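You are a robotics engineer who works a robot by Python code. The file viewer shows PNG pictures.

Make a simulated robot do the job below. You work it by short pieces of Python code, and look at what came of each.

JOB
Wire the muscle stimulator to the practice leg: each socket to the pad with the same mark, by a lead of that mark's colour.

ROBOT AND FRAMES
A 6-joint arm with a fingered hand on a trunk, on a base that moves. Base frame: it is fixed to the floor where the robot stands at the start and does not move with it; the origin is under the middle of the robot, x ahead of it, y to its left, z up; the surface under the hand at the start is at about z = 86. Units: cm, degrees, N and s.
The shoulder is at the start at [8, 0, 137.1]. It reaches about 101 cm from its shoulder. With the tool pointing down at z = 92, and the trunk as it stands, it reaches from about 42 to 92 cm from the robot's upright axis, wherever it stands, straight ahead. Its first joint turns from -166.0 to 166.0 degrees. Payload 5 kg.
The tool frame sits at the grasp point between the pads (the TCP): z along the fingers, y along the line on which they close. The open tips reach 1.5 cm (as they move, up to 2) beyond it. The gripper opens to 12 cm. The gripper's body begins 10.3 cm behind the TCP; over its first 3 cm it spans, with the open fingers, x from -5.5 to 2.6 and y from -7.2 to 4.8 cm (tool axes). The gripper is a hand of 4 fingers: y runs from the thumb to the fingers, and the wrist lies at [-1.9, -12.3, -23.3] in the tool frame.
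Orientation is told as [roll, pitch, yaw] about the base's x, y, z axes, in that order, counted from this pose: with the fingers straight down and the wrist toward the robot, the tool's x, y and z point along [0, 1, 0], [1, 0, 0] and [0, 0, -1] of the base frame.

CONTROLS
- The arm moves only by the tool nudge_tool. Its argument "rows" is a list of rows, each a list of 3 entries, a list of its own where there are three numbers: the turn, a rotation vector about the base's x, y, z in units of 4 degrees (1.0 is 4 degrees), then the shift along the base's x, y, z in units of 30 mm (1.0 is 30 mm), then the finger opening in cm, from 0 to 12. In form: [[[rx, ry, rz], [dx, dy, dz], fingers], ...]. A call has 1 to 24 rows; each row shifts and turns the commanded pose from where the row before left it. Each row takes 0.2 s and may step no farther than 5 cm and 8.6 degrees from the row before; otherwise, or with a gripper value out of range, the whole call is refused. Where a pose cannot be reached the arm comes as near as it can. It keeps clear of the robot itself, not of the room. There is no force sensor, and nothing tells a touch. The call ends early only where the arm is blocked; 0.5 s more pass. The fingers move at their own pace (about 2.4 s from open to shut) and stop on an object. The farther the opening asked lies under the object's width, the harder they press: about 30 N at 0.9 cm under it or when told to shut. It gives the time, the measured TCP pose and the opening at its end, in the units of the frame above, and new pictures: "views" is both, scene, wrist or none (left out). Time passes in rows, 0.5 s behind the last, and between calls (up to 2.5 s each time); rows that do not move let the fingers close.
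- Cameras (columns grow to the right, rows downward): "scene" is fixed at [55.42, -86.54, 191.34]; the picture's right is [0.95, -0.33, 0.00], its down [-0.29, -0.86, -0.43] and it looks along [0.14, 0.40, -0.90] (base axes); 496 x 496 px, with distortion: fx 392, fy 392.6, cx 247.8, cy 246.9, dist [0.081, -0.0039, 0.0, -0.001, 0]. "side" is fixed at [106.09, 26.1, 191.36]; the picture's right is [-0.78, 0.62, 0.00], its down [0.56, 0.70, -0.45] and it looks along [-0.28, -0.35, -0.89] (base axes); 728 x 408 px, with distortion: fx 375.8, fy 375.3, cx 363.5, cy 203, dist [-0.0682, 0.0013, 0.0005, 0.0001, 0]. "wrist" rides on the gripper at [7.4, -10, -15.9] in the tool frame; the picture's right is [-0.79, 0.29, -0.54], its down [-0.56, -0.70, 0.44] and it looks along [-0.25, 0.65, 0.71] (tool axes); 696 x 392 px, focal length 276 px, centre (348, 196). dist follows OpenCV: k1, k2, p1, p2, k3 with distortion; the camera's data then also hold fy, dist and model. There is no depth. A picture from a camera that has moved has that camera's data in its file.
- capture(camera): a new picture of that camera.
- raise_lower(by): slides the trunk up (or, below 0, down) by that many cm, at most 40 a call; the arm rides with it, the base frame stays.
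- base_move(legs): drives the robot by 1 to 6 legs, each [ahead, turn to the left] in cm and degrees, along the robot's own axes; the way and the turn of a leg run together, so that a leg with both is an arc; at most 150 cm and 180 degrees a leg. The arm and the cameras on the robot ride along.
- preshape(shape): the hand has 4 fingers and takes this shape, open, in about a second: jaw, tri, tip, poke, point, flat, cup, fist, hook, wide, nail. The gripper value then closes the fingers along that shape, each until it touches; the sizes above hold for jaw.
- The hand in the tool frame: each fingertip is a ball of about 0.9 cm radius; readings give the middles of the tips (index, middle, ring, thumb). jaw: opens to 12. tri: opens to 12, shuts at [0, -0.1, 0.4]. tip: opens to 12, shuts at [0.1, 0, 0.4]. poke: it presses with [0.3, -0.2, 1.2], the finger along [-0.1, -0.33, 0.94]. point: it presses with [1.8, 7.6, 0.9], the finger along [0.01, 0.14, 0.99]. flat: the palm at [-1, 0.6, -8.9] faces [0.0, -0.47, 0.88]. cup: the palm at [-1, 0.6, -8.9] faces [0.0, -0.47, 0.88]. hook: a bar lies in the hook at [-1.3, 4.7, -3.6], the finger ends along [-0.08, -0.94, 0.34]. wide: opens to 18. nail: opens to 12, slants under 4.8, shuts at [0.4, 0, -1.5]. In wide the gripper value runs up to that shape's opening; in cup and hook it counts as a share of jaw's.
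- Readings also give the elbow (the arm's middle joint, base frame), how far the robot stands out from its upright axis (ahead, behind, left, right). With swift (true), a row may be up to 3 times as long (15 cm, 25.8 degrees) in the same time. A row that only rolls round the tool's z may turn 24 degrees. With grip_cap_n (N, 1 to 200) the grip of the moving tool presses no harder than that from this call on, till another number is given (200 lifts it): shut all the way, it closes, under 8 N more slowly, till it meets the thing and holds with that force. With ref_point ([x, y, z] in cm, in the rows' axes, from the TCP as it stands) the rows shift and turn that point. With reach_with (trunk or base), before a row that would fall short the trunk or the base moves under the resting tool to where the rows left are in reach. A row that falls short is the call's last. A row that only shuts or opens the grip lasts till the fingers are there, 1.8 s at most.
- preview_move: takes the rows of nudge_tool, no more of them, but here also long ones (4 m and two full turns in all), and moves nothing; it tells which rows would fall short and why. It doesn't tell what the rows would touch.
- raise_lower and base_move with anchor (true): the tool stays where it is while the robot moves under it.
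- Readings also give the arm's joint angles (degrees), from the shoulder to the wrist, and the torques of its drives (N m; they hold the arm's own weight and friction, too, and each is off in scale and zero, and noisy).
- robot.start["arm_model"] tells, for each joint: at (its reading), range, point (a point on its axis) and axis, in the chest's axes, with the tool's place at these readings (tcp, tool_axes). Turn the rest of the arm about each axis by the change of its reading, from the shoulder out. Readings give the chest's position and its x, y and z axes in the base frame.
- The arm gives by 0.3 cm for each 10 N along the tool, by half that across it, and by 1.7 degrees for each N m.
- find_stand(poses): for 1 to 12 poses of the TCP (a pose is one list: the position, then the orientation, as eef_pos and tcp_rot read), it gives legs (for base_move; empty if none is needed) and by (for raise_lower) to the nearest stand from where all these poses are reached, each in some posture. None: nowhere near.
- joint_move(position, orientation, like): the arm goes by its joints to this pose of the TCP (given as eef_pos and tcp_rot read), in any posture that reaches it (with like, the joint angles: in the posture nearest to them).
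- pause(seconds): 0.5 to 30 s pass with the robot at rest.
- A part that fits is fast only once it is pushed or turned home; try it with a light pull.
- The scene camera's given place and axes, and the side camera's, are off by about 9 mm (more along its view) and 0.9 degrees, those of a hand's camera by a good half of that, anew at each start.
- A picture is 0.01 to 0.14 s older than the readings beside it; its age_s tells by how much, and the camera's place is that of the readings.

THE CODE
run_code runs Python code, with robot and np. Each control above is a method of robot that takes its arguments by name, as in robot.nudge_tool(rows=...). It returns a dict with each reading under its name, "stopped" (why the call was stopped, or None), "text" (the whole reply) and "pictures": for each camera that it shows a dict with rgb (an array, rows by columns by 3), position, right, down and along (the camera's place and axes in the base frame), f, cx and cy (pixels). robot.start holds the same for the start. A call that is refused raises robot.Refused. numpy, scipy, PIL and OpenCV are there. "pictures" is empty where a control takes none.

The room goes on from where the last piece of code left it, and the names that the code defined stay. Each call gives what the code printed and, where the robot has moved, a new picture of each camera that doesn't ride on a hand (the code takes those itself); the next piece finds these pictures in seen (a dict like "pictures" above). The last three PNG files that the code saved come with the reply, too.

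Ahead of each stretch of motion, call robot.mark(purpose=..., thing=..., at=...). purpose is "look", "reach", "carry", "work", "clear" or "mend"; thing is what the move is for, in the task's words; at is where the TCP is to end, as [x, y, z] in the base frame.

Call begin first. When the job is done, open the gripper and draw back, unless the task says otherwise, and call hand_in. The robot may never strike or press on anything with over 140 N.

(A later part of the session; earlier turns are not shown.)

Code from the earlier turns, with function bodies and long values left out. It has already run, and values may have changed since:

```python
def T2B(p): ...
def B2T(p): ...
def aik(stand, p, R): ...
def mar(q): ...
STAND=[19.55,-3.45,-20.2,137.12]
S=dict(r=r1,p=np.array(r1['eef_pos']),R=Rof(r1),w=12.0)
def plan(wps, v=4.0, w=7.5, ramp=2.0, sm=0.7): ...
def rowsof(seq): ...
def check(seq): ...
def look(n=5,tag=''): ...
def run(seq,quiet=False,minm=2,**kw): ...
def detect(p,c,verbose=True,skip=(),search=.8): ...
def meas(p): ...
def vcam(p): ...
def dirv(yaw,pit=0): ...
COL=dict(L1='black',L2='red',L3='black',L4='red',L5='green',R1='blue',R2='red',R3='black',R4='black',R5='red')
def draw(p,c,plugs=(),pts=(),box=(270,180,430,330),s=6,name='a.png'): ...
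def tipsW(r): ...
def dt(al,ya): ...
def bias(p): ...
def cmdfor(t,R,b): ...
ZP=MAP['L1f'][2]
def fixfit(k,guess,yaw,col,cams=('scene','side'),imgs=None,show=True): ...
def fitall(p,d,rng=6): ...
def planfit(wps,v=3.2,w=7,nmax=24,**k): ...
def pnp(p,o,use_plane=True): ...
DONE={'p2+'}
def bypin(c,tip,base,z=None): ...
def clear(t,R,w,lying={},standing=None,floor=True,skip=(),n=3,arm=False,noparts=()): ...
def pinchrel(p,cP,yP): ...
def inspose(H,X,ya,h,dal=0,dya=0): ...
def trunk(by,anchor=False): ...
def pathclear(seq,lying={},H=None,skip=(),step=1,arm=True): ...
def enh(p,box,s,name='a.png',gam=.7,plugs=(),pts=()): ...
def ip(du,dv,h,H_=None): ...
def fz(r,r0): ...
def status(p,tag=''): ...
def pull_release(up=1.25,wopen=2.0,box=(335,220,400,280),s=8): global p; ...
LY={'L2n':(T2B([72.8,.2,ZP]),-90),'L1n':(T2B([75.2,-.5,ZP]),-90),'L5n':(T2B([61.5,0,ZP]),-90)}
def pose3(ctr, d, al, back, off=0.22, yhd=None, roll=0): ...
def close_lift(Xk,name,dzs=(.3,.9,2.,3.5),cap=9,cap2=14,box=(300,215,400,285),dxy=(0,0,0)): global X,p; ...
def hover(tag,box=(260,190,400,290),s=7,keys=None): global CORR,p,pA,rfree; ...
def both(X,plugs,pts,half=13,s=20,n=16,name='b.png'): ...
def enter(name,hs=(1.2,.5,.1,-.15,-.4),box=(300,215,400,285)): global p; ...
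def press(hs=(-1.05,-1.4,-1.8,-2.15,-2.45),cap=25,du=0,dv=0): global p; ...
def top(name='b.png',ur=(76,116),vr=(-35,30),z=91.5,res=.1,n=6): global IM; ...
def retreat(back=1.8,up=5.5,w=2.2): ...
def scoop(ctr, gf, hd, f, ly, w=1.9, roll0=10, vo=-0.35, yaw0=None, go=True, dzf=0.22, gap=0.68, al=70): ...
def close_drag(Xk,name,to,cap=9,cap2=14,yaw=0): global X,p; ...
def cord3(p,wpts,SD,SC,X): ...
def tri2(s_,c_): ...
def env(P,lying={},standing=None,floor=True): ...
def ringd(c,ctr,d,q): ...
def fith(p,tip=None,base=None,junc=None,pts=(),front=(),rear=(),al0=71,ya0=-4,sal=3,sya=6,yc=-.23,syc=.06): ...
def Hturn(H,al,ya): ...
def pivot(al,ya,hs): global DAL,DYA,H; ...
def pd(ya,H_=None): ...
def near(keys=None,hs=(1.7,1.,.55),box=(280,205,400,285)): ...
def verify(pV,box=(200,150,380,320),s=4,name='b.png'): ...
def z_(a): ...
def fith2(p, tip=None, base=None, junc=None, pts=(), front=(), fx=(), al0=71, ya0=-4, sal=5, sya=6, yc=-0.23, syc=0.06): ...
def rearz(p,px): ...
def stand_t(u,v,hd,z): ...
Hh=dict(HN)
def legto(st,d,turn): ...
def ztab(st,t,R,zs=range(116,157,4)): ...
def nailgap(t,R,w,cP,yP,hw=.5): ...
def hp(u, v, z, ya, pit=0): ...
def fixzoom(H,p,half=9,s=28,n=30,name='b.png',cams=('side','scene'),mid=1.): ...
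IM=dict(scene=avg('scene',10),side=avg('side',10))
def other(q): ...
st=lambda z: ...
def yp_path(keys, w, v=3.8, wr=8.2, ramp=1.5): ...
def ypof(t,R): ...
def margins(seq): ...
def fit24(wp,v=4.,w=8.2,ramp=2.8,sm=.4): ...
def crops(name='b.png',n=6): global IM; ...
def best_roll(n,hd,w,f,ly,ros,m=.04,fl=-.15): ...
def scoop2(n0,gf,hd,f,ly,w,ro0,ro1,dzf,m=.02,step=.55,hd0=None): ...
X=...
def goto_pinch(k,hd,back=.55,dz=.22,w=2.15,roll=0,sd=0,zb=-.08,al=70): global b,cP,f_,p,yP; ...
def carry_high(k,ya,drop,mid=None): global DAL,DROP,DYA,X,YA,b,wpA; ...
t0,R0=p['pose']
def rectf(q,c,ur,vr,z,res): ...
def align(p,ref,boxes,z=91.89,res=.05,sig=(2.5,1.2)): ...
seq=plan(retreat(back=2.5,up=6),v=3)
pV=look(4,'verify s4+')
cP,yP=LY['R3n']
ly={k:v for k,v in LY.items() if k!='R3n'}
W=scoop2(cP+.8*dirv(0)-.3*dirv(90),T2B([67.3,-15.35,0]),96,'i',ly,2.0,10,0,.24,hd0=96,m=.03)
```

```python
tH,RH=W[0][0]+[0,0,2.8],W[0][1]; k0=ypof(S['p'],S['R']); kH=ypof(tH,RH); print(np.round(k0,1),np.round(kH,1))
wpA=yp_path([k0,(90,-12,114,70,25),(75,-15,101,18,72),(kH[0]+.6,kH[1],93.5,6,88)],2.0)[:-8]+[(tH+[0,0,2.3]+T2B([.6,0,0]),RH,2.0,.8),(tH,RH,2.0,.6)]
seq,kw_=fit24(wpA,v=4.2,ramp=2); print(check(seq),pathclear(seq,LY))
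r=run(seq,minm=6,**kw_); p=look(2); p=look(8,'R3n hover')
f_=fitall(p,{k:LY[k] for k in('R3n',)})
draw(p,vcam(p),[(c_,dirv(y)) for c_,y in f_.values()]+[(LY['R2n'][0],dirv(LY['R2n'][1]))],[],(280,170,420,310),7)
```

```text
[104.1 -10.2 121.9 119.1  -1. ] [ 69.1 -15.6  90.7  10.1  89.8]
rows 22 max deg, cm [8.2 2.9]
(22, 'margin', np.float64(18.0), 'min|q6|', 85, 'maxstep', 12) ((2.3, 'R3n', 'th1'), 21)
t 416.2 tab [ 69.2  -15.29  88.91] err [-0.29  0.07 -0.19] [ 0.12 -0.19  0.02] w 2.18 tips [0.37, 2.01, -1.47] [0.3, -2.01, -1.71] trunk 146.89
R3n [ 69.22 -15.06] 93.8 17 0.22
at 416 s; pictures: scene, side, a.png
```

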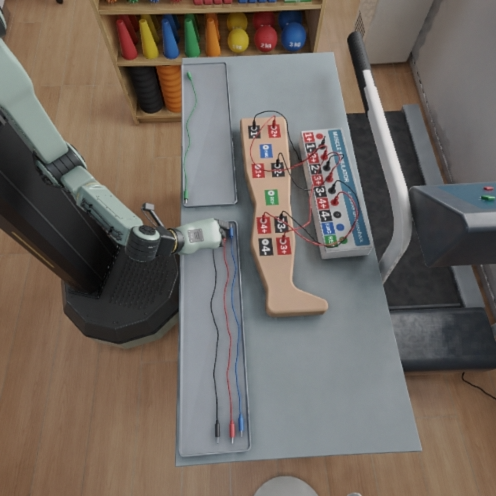

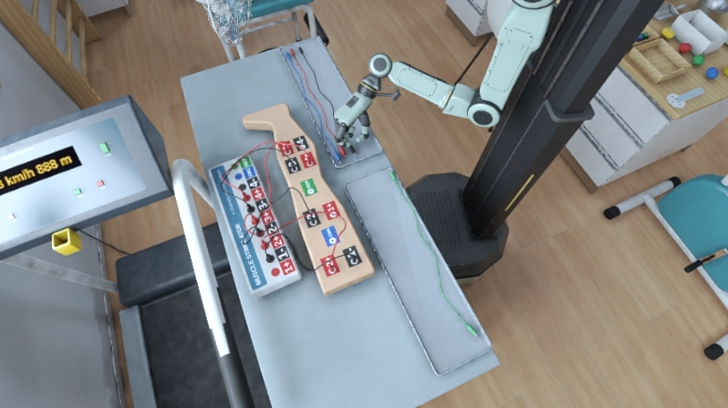

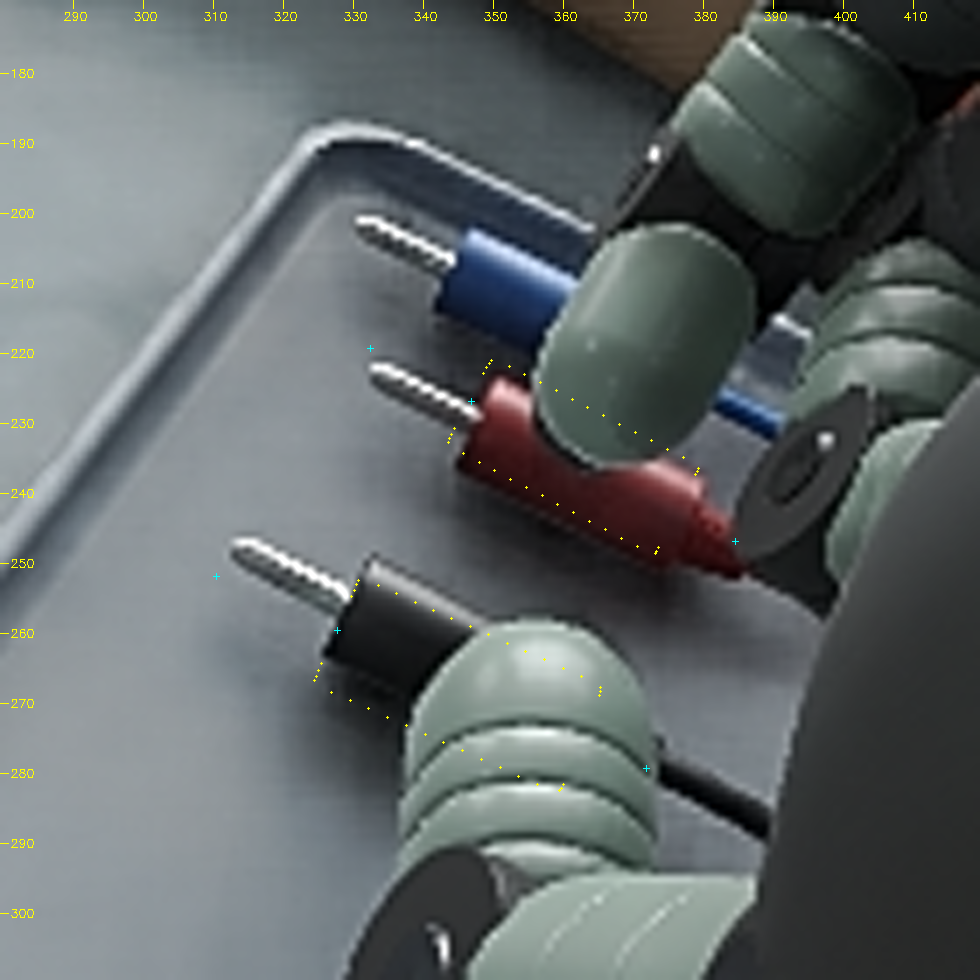

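```python
c=vcam(p); LY['R3n']=bypin(c,(312.3,247.2),(329.8,256.2)); LY['R2n']=bypin(c,(332.2,222),(348,229.7)); LY['R1n']=bypin(c,(330.2,200.7),(344.8,208))
cP,yP=LY['R3n']; ly={k:v for k,v in LY.items() if k!='R3n'}; uv_=B2T(cP)
W=scoop2(cP+.8*dirv(0)-.3*dirv(90),T2B([67.2,uv_[1]-.6,0]),96,'i',ly,2.15,10,0,.24,hd0=96,m=.03)
b=bias(p); print(B2T(b[0])); b=(b[0]*[.8,.8,0]+[0,0,-.13],b[1])
seq=plan([(*cmdfor(W[0][0]+[0,0,1.1],W[0][1],b),2.0),(*cmdfor(*W[0],b),2.0,.35)],v=2,ramp=1,sm=.3)+[(*cmdfor(*x,b),2.0) for x in W[1:]]
r=run(seq); print(tipsW(r))
p=look(4,'swept R3n'); f_=fitall(p,{'R3n':(T2B([67.7,uv_[1],ZP]),96)},rng=8); pinchrel(p,*f_['R3n'])
draw(p,vcam(p),[(c_,dirv(y)) for c_,y in f_.values()],[],(295,195,405,290),9)
```

```text
bypin [ 69.49 -15.04  87.31] 89.9 pin len 1.47
bypin [ 72.79 -15.3   87.31] 90.7 pin len 1.47
bypin [ 75.   -14.13  87.31] 89.4 pin len 1.48
sweep 1.9 [(10, 0.55, [0.48, 0.19]), (8, 0.52, [0.38, 0.2]), (5, 0.48, [0.29, 0.21]), (2, 0.33, [0.07, 0.1])] [(0.15, 'R2n', 'idx2'), (1.29, 'rimR', 'th1'), (1.62, 'R1n', 'idx2')]
[-0.35  0.15 -0.17]
t 418.2 tab [ 67.34 -15.47  86.  ] err [-0.2   0.09 -0.04] [-0.11  0.27 -0.21] w 2.18 tips [0.37, 2.01, -1.47] [0.3, -2.01, -1.71] trunk 146.89
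[[ 69.36 -15.41  87.49]
 [ 65.38 -15.97  87.72]]
R3n [ 67.43 -14.99] 94.9 21 0.12
pinch: along -0.62  side(+=index) -0.23  dz 0.36  hand hd 95.8 plug 94.9
at 418 s; pictures: scene, side, a.png
```

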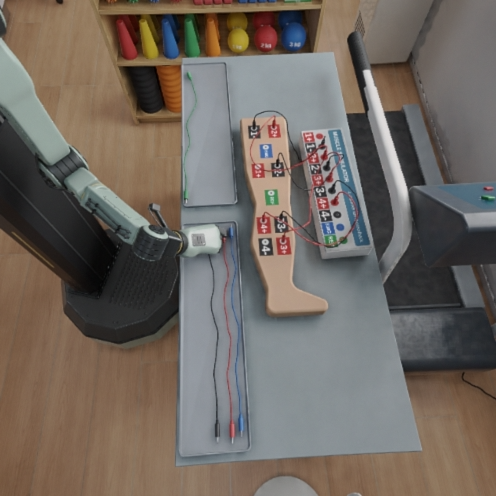

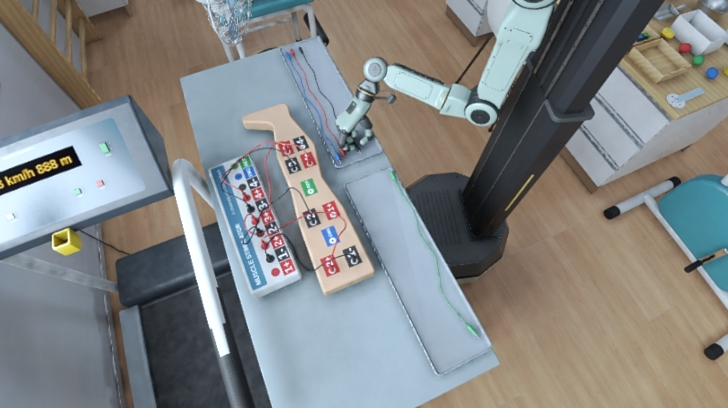

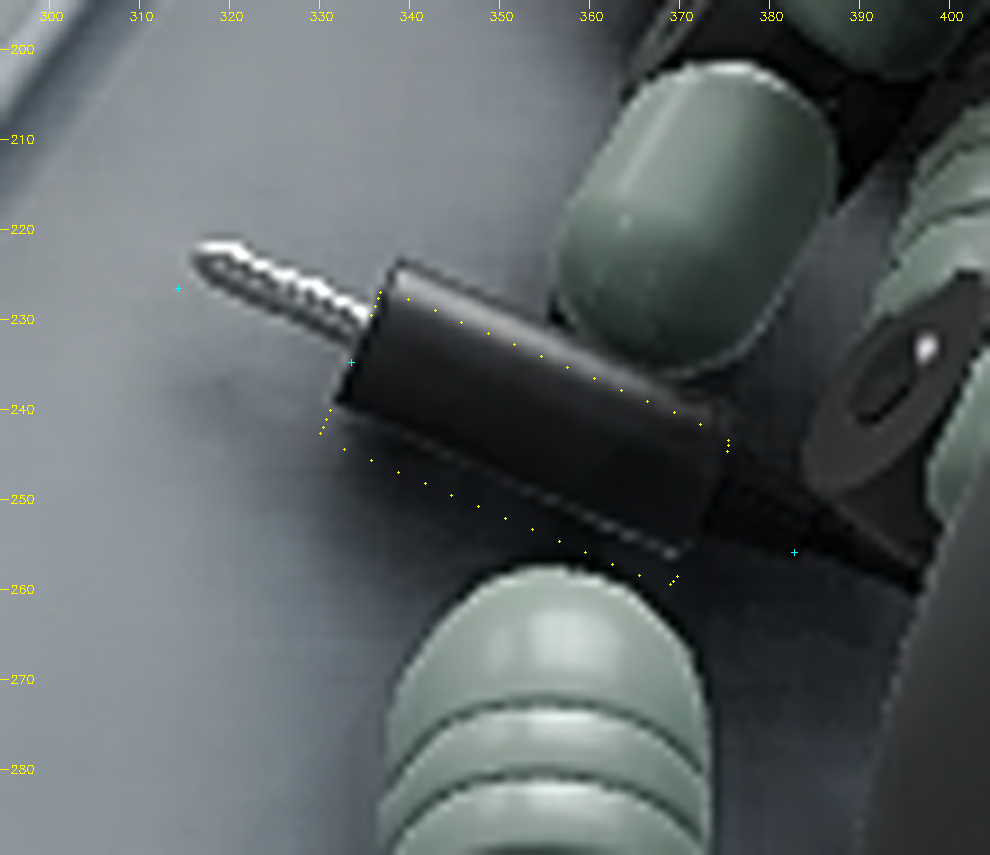

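```python
del LY['R3n']; close_lift('p4-','black lead plug to pad 4-',dzs=(.3,.9,2.,3.5),dxy=(-.2,1.,0))
for ya in range(50,131,10):
    t,R=inspose(Hh,X,ya,-1.6); print(ya,clear(t,R,.5,LY,arm=True,n=2),clear(t+[0,0,.3],R,2.,LY,n=1),int(mar(aik(STAND,t,R))),int(mar(aik(STAND,t+[0,0,8],R))))
```

```text
t 419.9 tab [ 67.35 -15.47  86.03] err [-0.19  0.09 -0.01] [-0.1   0.17 -0.21] w 0.47 tips [0.52, 0.97, -1.51] [0.3, -1.5, -1.65] trunk 146.89
[87.62 87.69]
t 421.1 tab [ 67.18 -14.31  89.5 ] err [-0.16  0.25 -0.04] [-0.39  0.04 -0.21] w 0.37 tips [0.56, 1.08, -1.37] [0.3, -1.5, -1.65] trunk 146.91
50 [(-0.58, 'p4+', 'idx3'), (0.8, 'leg', 'idx1')] [(-0.85, 'p4+', 'idx3')] 28 37
60 [(-0.29, 'p4+', 'idx3'), (0.8, 'leg', 'idx1')] [(-0.57, 'p4+', 'idx3')] 18 35
70 [(0.05, 'p4+', 'idx2'), (0.8, 'leg', 'idx1')] [(-0.51, 'p4+', 'idx2')] 13 28
80 [(0.8, 'leg', 'idx1'), (0.8, 'p4+', 'idx2')] [(0.34, 'p4+', 'idx2')] 9 22
90 [(0.8, 'leg', 'idx1'), (1.72, 'p4+', 'idx2')] [(1.12, 'leg', 'th1')] 5 18
100 [(0.8, 'leg', 'idx1'), (1.99, 'table', 'cam')] [(1.12, 'leg', 'th1')] 0 13
110 [(0.8, 'leg', 'idx1'), (1.99, 'table', 'cam')] [(1.12, 'leg', 'th1')] -6 8
120 [(0.8, 'leg', 'idx1'), (1.65, 'rimR', 'cam')] [(1.12, 'leg', 'th1')] 0 2
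130 [(0.8, 'leg', 'idx1'), (1.41, 'rimR', 'cam')] [(1.12, 'leg', 'th1')] -99 -6
at 421 s; pictures: scene, side, a.png
```

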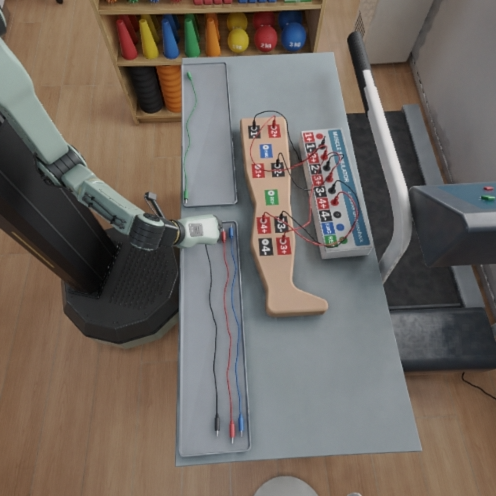

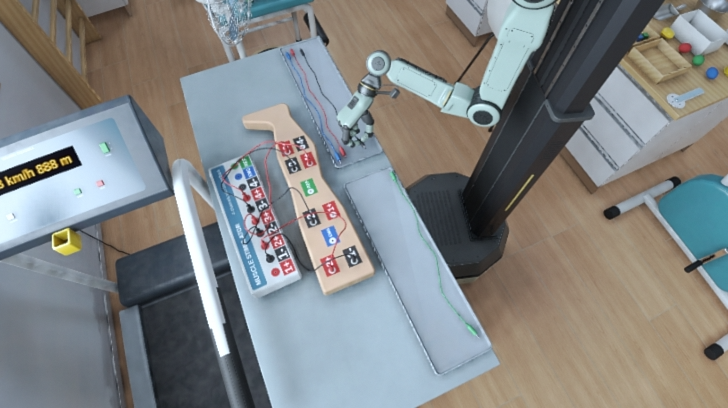

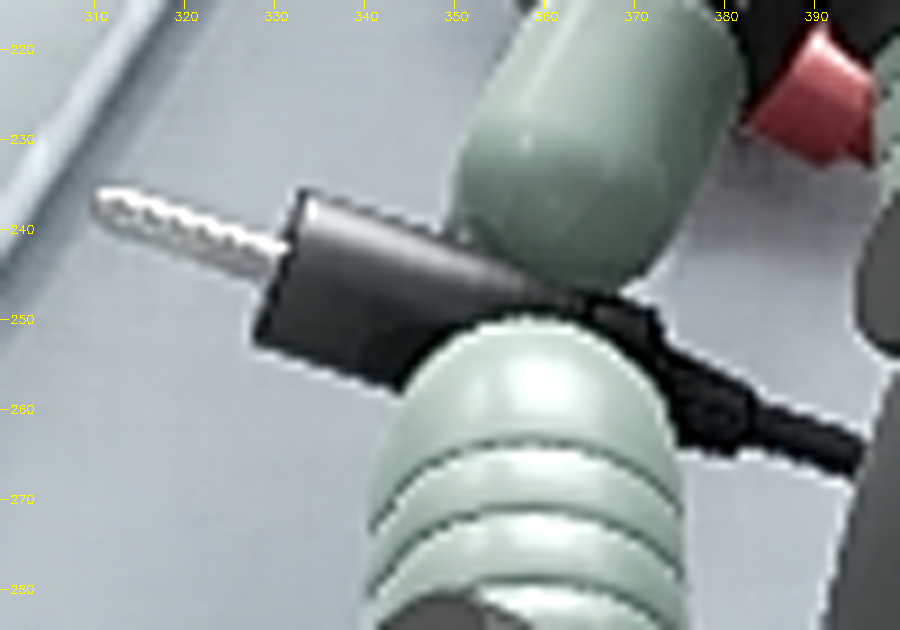

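```python
p['pose']=meas(p); H=fith2(p,tip=(309.5,236.8),base=(330.2,244),junc=(382.3,261.2),pts=[(329,253.2),(335,255.3),(343,258),(335,235.6),(345,239),(368,247)],yc=-.25,ya0=-4,al0=70.5,sal=3)
YA=86; DAL=0; DYA=0; b=(T2B([-.25,.15,-.08]),np.eye(3)); DROP=7
wp=[(*hp(65,-4,94.5,10,86),0.),(*hp(66,0.3,98.5,20,70),0.),(*hp(77,-11,106,58,28),0.),ip(0,0,2.4+DROP+1),ip(0,0,2.4+DROP)+(.6,)]
seq=planfit(wp,v=3.2,w=7.8); print(check(seq),margins(seq),pathclear(seq,LY))
r=run(seq,minm=5); r=trunk(-DROP)
hover('over p4-',box=(240,190,400,290),s=6); top('b.png',ur=(58,116),vr=(-75,30),z=87.3,res=.15)
t0,R0=p['pose']; enh(p,(295,218,395,278),10,name='c.png',gam=.6,plugs=[(t0+R0@H['c'],R0@H['d'])])
```

```text
in hand [ 0.79 -0.36 -0.95 70.2  -4.18] sd [0.05 0.08 0.13 2.68 1.6 ] tip [ 3.37 -0.56 -0.02] worst 1.6 back 0.57 off 0.42 tip-hole [-18.53   8.65  -0.46] dir [-0.17  0.98 -0.  ] [ 0.1 -0.1 -0.1  0.2  0.2 -0.2 -1.6 -0.2  0.9  0.2 -0.1 -0.5 -1.2 -0.1 -0. ]
(21, 'margin', np.float64(9.7), 'min|q6|', 77, 'maxstep', 12) [23, 24, 26, 22, 17, 13, 10, 9, 9, 10, 10, 11, 13, 15, 18, 23, 29, 35, 32, 27, 25] ((3.61, 'rimR', 'idx1'), 1)
t 422.4 tab [65.38 -6.   92.05] err [-20.84  13.72 -11.74] [ 61.22  68.63 -60.03] w 0.31 tips [0.58, 0.89, -1.4] [0.35, -1.31, -1.73] trunk 146.87
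time_s: 422.4
eef_pos: [61.6, -22.72, 92.05]
tcp_rot: [16.3, -0.1, -8.8]
width: 0.31
shape: nail
fingertips: [[0.58, 0.89, -1.4], [-1.12, -0.16, -7.05], [-3.4, -0.4, -7.79], [0.35, -1.31, -1.73]]
joint angles: [15.8, -16.0, 0.0, 124.7, 33.8, -86.4, -29.2]
joint torques: [0.06, 3.55, 0.88, 10.3, 1.63, 0.48, -0.05]
elbow: [25.85, -4.56, 106.67]
out of reach, approached as far as the arm can: row 5 (row 5: the arm would meet the robot's body; short by 2.6 cm and 4.0 degrees)
joints allow a turn about the tool's z of: [0.0, -60.0]
trunk travel left (down, up): [-75.0, 9.0]
robot x, y, heading: [24.12, -5.55, -32.3]
stands out: [48.2, 29.6, 33.8, 33.8]
chest position: [24.18, -5.79, 146.87]
chest axes: [[0.8457, -0.5337, -0.0006], [0.5337, 0.8457, 0.0003], [0.0003, -0.0006, 1.0]]
Traceback (most recent call last):
  File "code264", line 5, in <module>
    r=run(seq,minm=5); r=trunk(-DROP)
  File "code12", line 13, in run
    if r['stopped'] or 'out of reach' in r['text']: print(r['text']); sync(); raise RuntimeError('stopped')
                                                                              ^^^^^^^^^^^^^^^^^^^^^^^^^^^^^
RuntimeError: stopped
at 422 s; pictures: scene, side
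```

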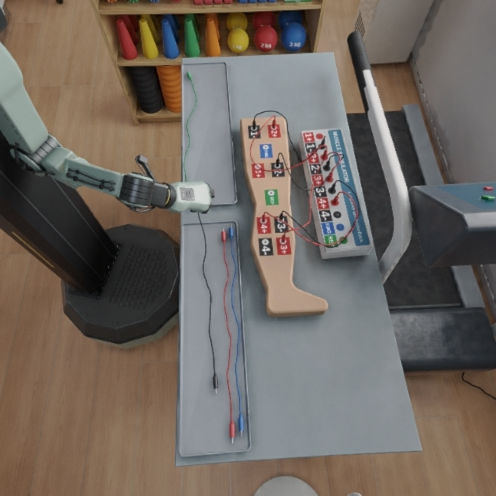

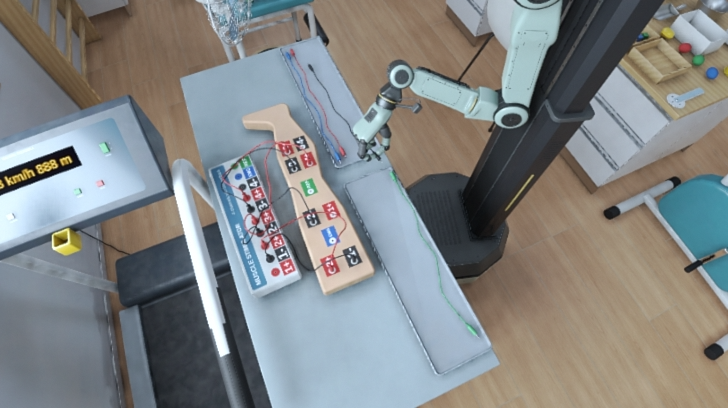

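```python
S['w']=0.
def q1s(seq): return [int(round(aik(STAND,a,R_)[1])) for a,R_,*_ in seq]
def prev(seq):
    r_=robot.preview_move(rows=rowsof(seq[:24])); return r_['text'][:400]
print(np.round(ypof(S['p'],S['R']),1))
wp=[(*hp(67.5,-1.5,95.5,22,82),0.),(*hp(69.5,0.5,98.5,32,68),0.),(*hp(78,-11,106,60,26),0.),ip(0,0,2.4+DROP+1),ip(0,0,2.4+DROP)+(.6,)]
seq=planfit(wp,v=3.2,w=7.8); print(check(seq),margins(seq),q1s(seq),pathclear(seq,LY)); print(prev(seq))
```

```text
[65.3 -6.1 93.7 10.2 86.8]
(18, 'margin', np.float64(14.1), 'min|q6|', 77, 'maxstep', 12) [21, 21, 19, 17, 15, 14, 14, 14, 14, 14, 16, 19, 24, 30, 35, 31, 26, 25] [-16, -15, -14, -12, -12, -11, -10, -9, -8, -7, -6, -5, -3, 0, 3, 6, 8, 8] ((5.5, 'rimL', 'idx1'), 0)
every row is in reach
fingertips at the last pose, as now bent (base frame): [[77.0, -40.1, 103.8], [72.2, -39.9, 107.2], [72.0, -40.4, 109.6], [76.1, -42.3, 104.0]]
at 422 s; pictures: scene, side
```

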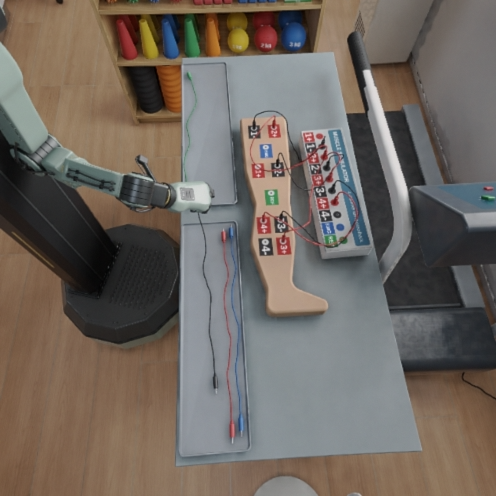

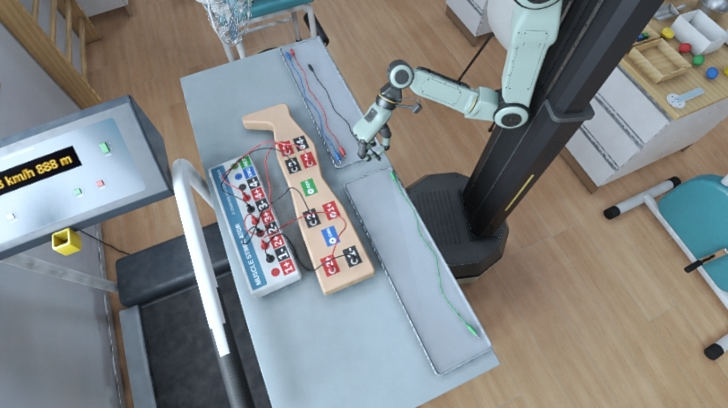

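```python
r=run(seq,minm=5); r=trunk(-DROP)
hover('over p4-',box=(240,190,400,290),s=6); top('b.png',ur=(58,116),vr=(-75,30),z=87.3,res=.15)
t0,R0=p['pose']; enh(p,(295,218,395,278),10,name='c.png',gam=.6,plugs=[(t0+R0@H['c'],R0@H['d'])])
```

```text
t 426.5 tab [ 86.21 -19.75 103.95] err [-0.01 -0.02  0.16] [ 0.01 -0.1  -0.01] w 0.33 tips [0.54, 0.91, -1.39] [0.42, -1.4, -1.73] trunk 146.87
t 427.9 trunk 140.06 tab [ 86.33 -19.8   96.8 ] err [ 0.11 -0.08  0.01] w 0.33 None
   p1+ [360.22  39.5 ] [-0.35 -1.11] r 0.89 n 39 rms 0.051 con 69
   p3+ [270.12 251.77] [-0.63 -0.4 ] r 0.94 n 39 rms 0.016 con 74
   p4- [270.93 220.15] [-0.42 -0.37] r 0.94 n 48 rms 0.010 con 147
   pREF [332.35 109.35] [-0.62 -0.95] r 0.90 n 45 rms 0.057 con 74
pnp ['p1+', 'p4-', 'pREF'] [-0.06  0.11  0.1 ] res 1.2
tip-hole [ 0.26 -0.11  2.67] bias [0.   0.04 0.19]
at 428 s; pictures: scene, side, a.png, b.png, c.png
```

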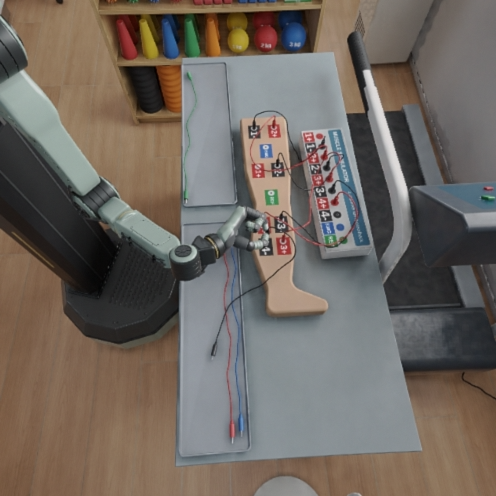

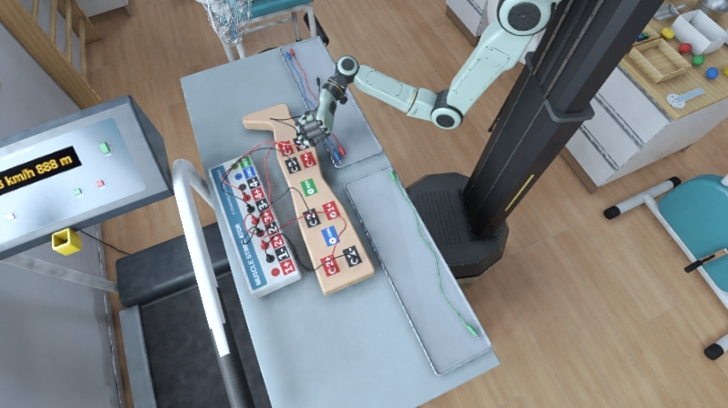

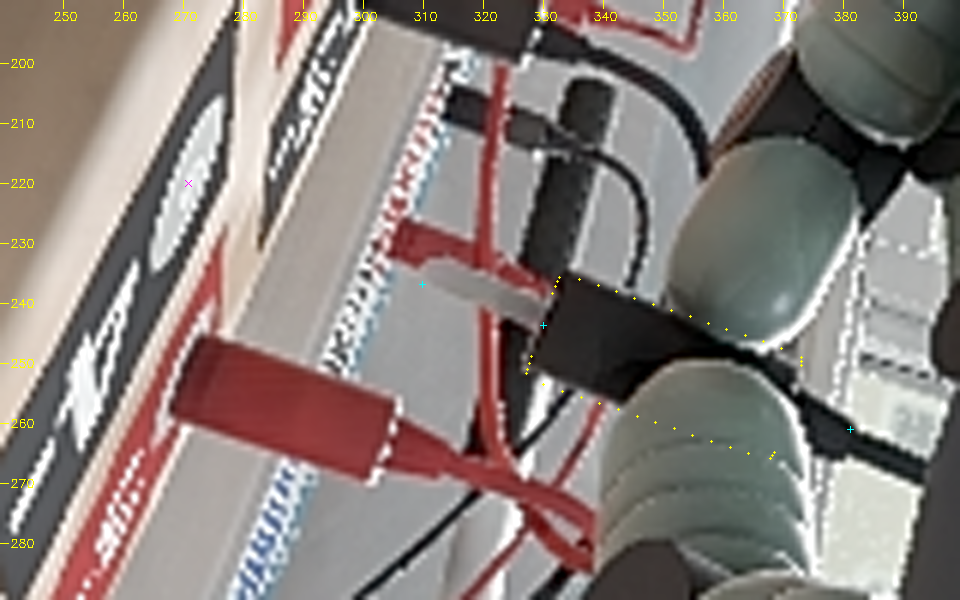

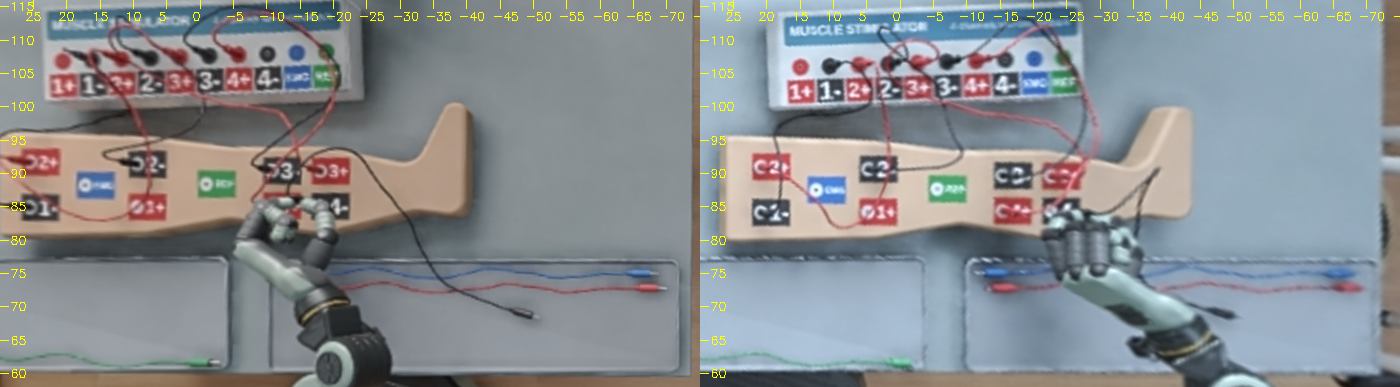

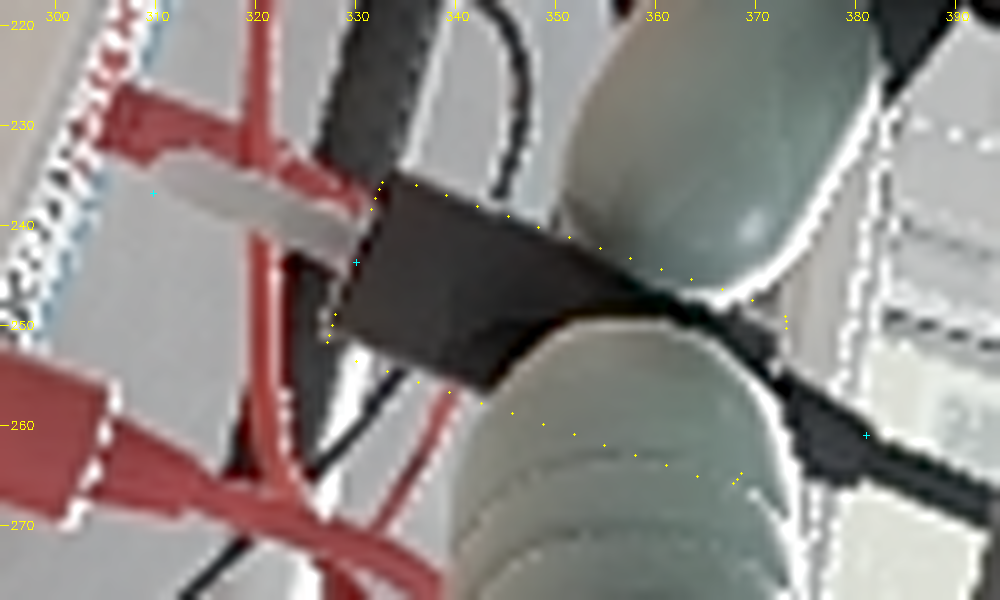

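```python
p.pop('pose'); o=detect(p,vcam(p),False); pnp(p,{k:o[k] for k in('p4-','p3+')}); CORR=p['pose'][0]-meas(p)[0]
kw=dict(tip=(310,233.7),base=(330.2,242.2),junc=(380.6,263),pts=[(329,251.4),(335,253.7),(342,256.6),(335,234.9),(345,238.9)],yc=-.28,ya0=-1,al0=71,sal=2)
H=fith2(p,**kw); fixzoom(H,p); verify(p,box=(240,130,400,300),s=5,name='a.png'); print(B2T(bias(p)[0]))
```

```text
pnp ['p4-', 'p3+'] [-0.03  0.14  0.1 ] res 0.5
in hand [ 0.8  -0.28 -0.83 70.52 -0.11] sd [0.05 0.06 0.11 1.99 1.43] tip [ 3.39 -0.29  0.09] worst 2.2 back 0.61 off 0.52 tip-hole [0.4  0.18 2.63] dir [ 0.    0.07 -1.  ] [ 0.5  1.   1.  -2.2 -1.8 -1.2 -0.6  1.3  0.5 -0.4 -0.4 -0.  -0.2  0.1]
[0.03 0.06 0.19]
at 428 s; pictures: b.png, a.png
```

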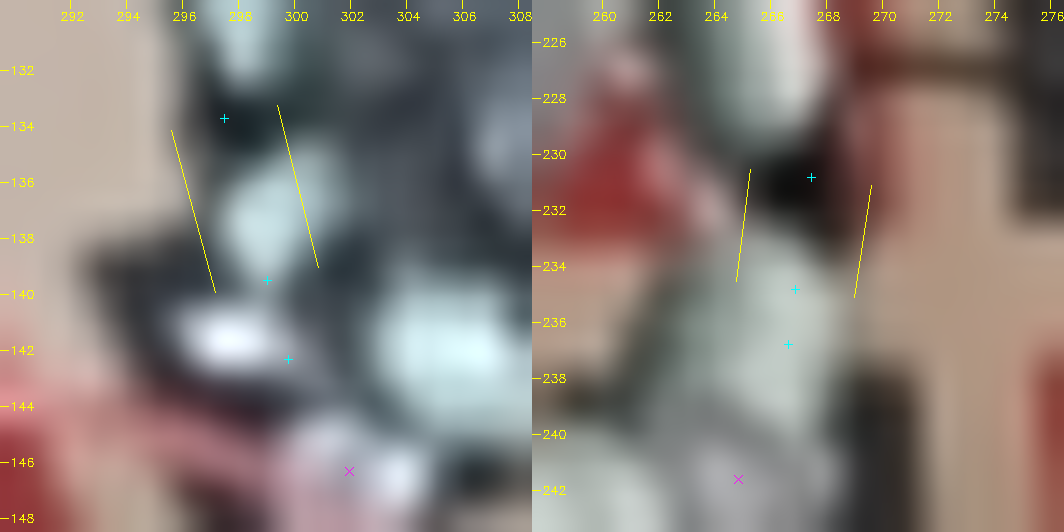

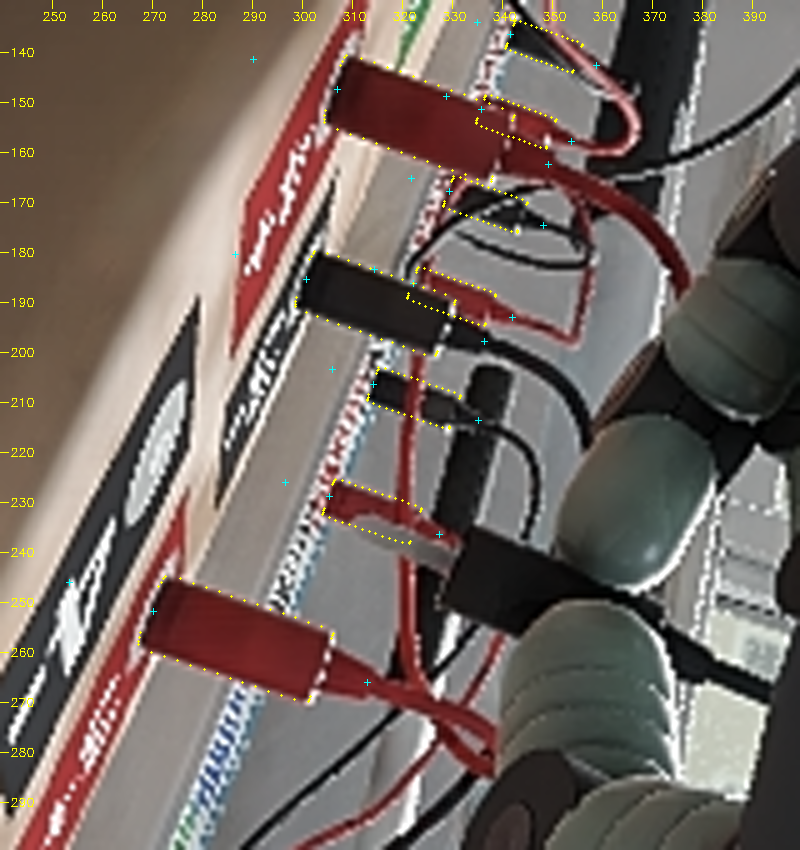

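```python
kw.update(yc=-.34,al0=71.5,syc=.04); H=fith2(p,**kw); b=bias(p); DYA=-2; pA=p
print(clear(*inspose(H,X,YA,-1.7,DAL,DYA),.5,LY,arm=True,n=4))
enter('black lead plug into pad 4-',hs=(1.8,1.,.4,0.,-.3,-.5))
```

```text
in hand [ 0.83 -0.34 -0.93 70.88 -0.36] sd [0.04 0.04 0.08 2.03 1.41] tip [ 3.43 -0.36 -0.03] worst 2.5 back 0.60 off 0.44 tip-hole [0.28 0.12 2.63] dir [-0.01  0.07 -1.  ] [ 0.6  1.2  1.1 -2.5 -2.1 -0.8 -0.5  1.   0.4 -0.3 -0.4  0.1 -0.3  0.1]
[(0.74, 'leg', 'idx1'), (1.39, 'p4+', 'idx2'), (2.16, 'table', 'cam'), (4.01, 'p3+', 'idx1')]
(6, 'margin', np.float64(19.1), 'min|q6|', 81, 'maxstep', 1) [(0.54, 'leg', 'idx1'), (1.39, 'p4+', 'idx2'), (1.96, 'table', 'cam')]
t 429.6 tab [ 86.06 -19.93  93.81] err [ 0.14 -0.18  0.15] [ 0.34  0.06 -0.07] w 0.35 tips [0.54, 0.91, -1.39] [0.2, -1.51, -1.59] trunk 140.05
 tip-hole [ 0.01 -0.03 -0.43] F [-0.2 -0.8  1.2] w 0.35 slip [3.5  1.97]
rear [4.16 3.13]
at 430 s; pictures: scene, side, a.png
```

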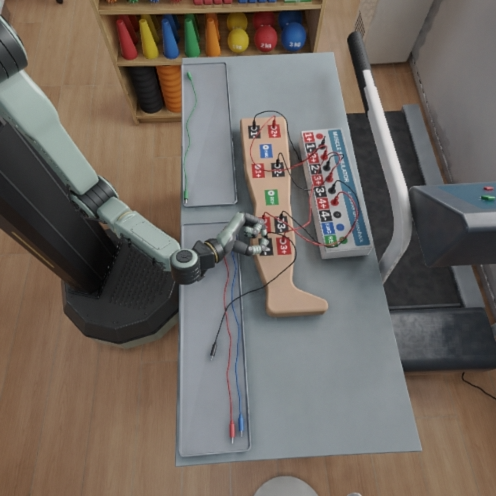

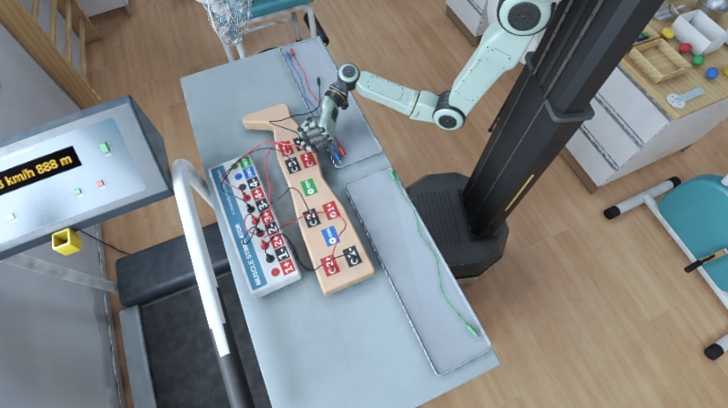

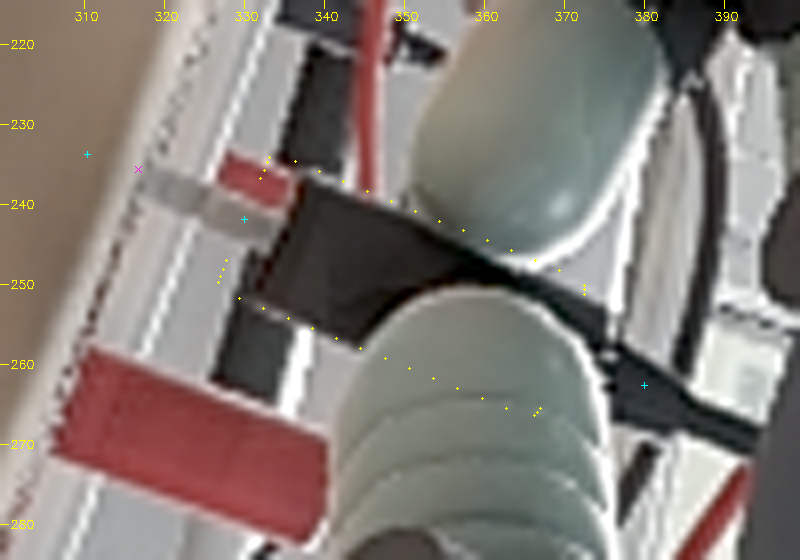

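```python
pE=look(20,'entered20'); t0,R0=meas(pE); pE['pose']=(t0+CORR,R0)
enh(pE,(308,224,358,262),21,gam=.5,pts=[X]); enh(pA,(304,224,354,262),21,name='c.png',gam=.5)
kw2=dict(base=(334,244.3),junc=(384.5,265.8),pts=[(333,253.6),(338,255.7),(342,257.4),(339,237.2),(345,239.7),(374,251.6)],yc=-.34,syc=.05,ya0=-1,al0=71,sal=4)
H2=fith2(pE,**kw2); fixzoom(H2,pE)
```

```text
in hand [ 0.48 -0.31 -0.87 67.7   2.43] sd [0.05 0.06 0.09 5.02 2.94] tip [ 3.02 -0.19  0.17] worst 1.9 back 0.31 off 0.59 tip-hole [ 0.35  0.1  -0.1 ] dir [ 0.06  0.09 -0.99] [ 0.7  0.9  1.  -1.9 -1.7 -0.2 -0.8 -0.1  0.5  0.2  0.4 -0.8  0.6]
at 430 s; pictures: a.png, c.png, b.png
```

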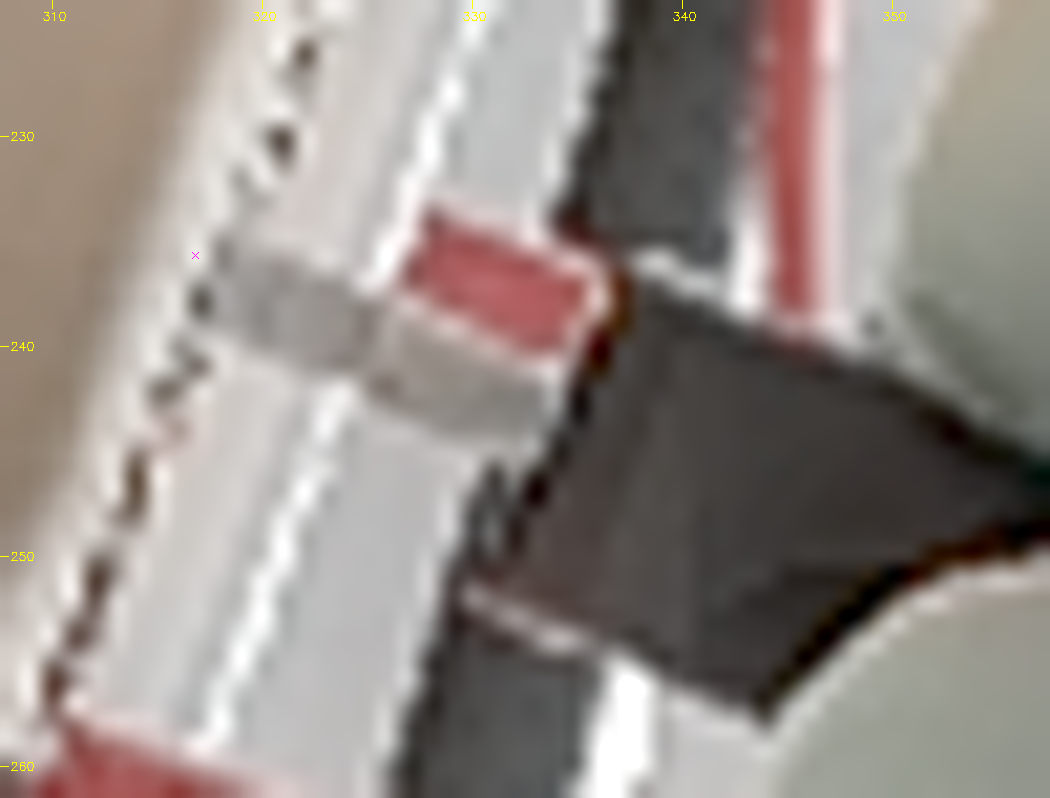

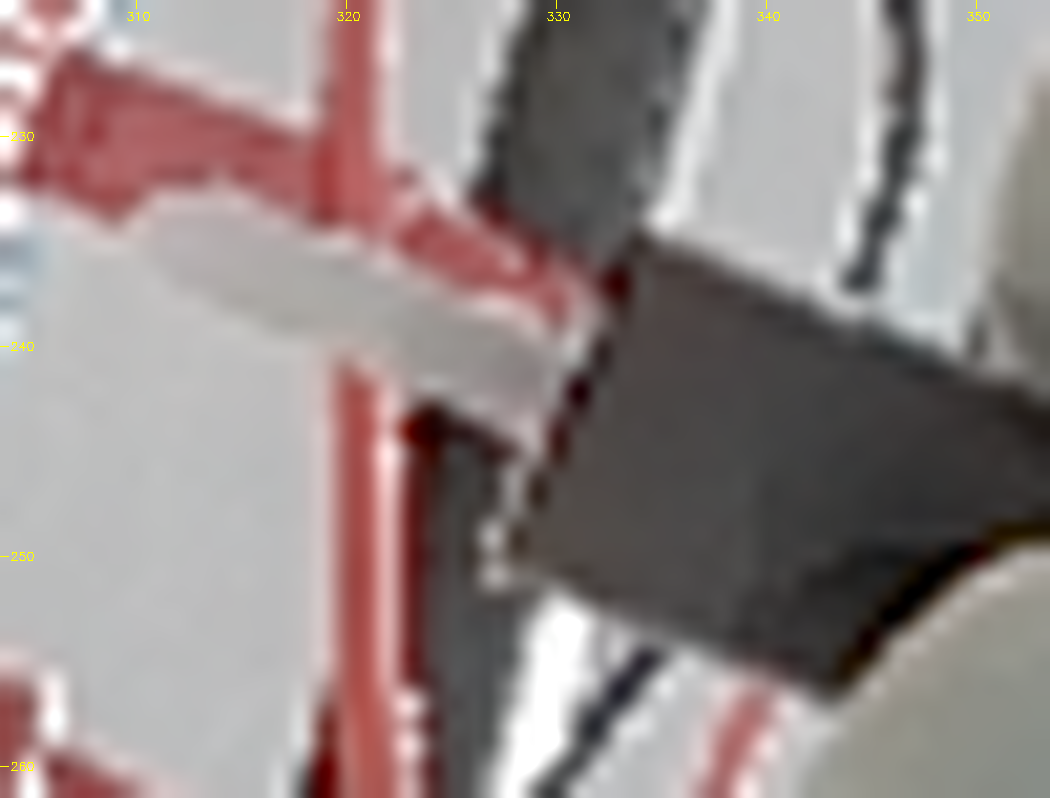

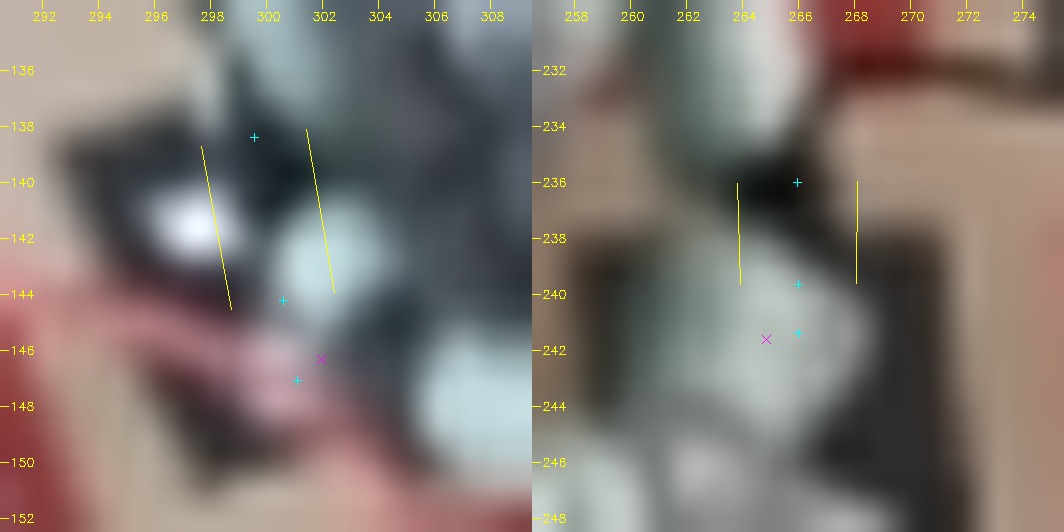

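```python
t0,R0=pE['pose']; d_=dt(69.5,2.); tip_=R0.T@(X+T2B([0,-.03,-.2])-t0); H=dict(c=tip_-2.75*d_,d=d_,al=69.5,ya=2.,tip=tip_,back=.31); print(tip_,B2T(R0@d_))
DYA=0; DAL=0; pA=pE
seq=[]
for dya,h in((-3,-.25),(-1.5,-.35),(-.5,-.55),(-.5,-.8)): DYA=dya; seq.append(ip(0,0,h))
print([B2T(a-S['p']).round(2) for a,_,_ in seq],clear(*inspose(H,X,YA,-1.7,DAL,DYA),.5,LY,arm=True,n=4))
r=run(seq,grip_cap_n=20); p=look(6,'deeper'); t0,R0=status(p); enh(p,(300,215,400,285),9,gam=.6,plugs=[(t0+R0@H['c'],R0@H['d'])],pts=[X])
```

```text
[ 3.22 -0.35 -0.11] [ 0.03  0.08 -1.  ]
[array([ 0.09,  0.06, -0.02]), array([ 0.1 ,  0.14, -0.13]), array([ 0.1 ,  0.19, -0.33]), array([ 0.1 ,  0.19, -0.58])] [(0.41, 'leg', 'idx1'), (1.14, 'p4+', 'idx2'), (3.08, 'table', 'cam'), (3.97, 'p3+', 'idx1')]
t 431.2 tab [ 86.09 -19.62  93.24] err [ 0.07 -0.07  0.16] [-0.12 -0.08 -0.18] w 0.33 tips [0.45, 1.05, -1.38] [0.31, -1.38, -1.58] trunk 140.06
 tip-hole [-0.   -0.02 -0.68] F [ 0.7 -0.1  2.8] w 0.33 slip [-1.04  2.94]
at 431 s; pictures: scene, side, a.png
```

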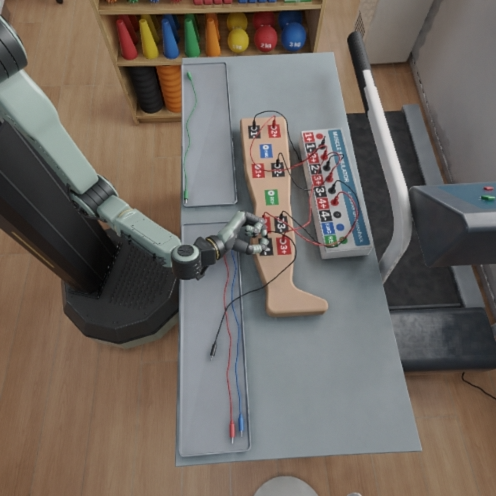

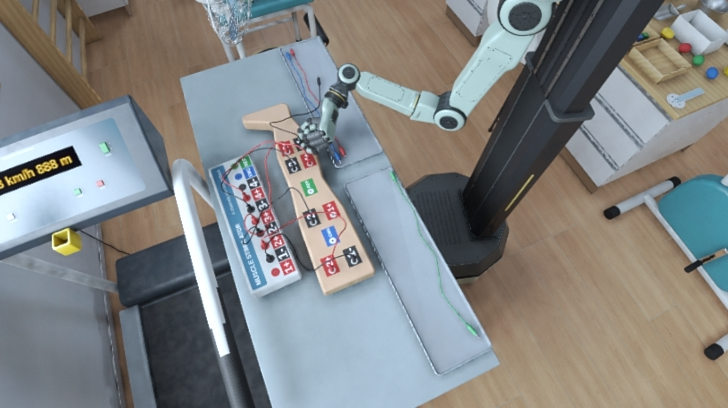

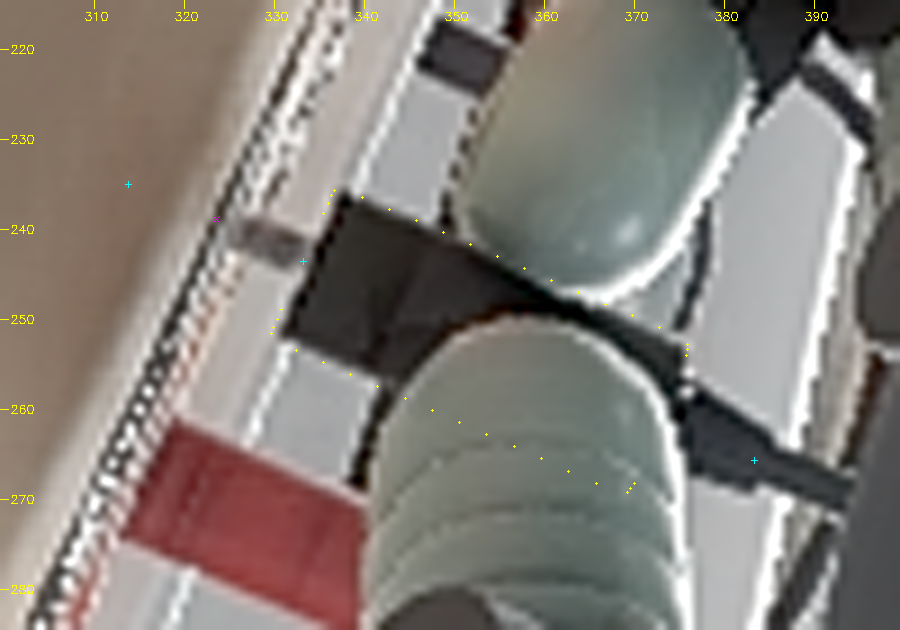

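```python
press(hs=(-1.05,-1.4,-1.8,-2.15,-2.4),cap=26)
```

```text
t 432.7 tab [ 86.01 -19.81  92.37] err [-0.01 -0.26  0.89] [-0.04 -0.49 -0.07] w 0.16 tips [0.45, 1.05, -1.38] [0.09, -1.44, -1.68] trunk 140.1
 tip-hole [-0.06 -0.13 -1.56] F [-1.2  1.9 18.5] w 0.16 slip [3.27 4.5 ]
at 433 s; pictures: scene, side, a.png
```

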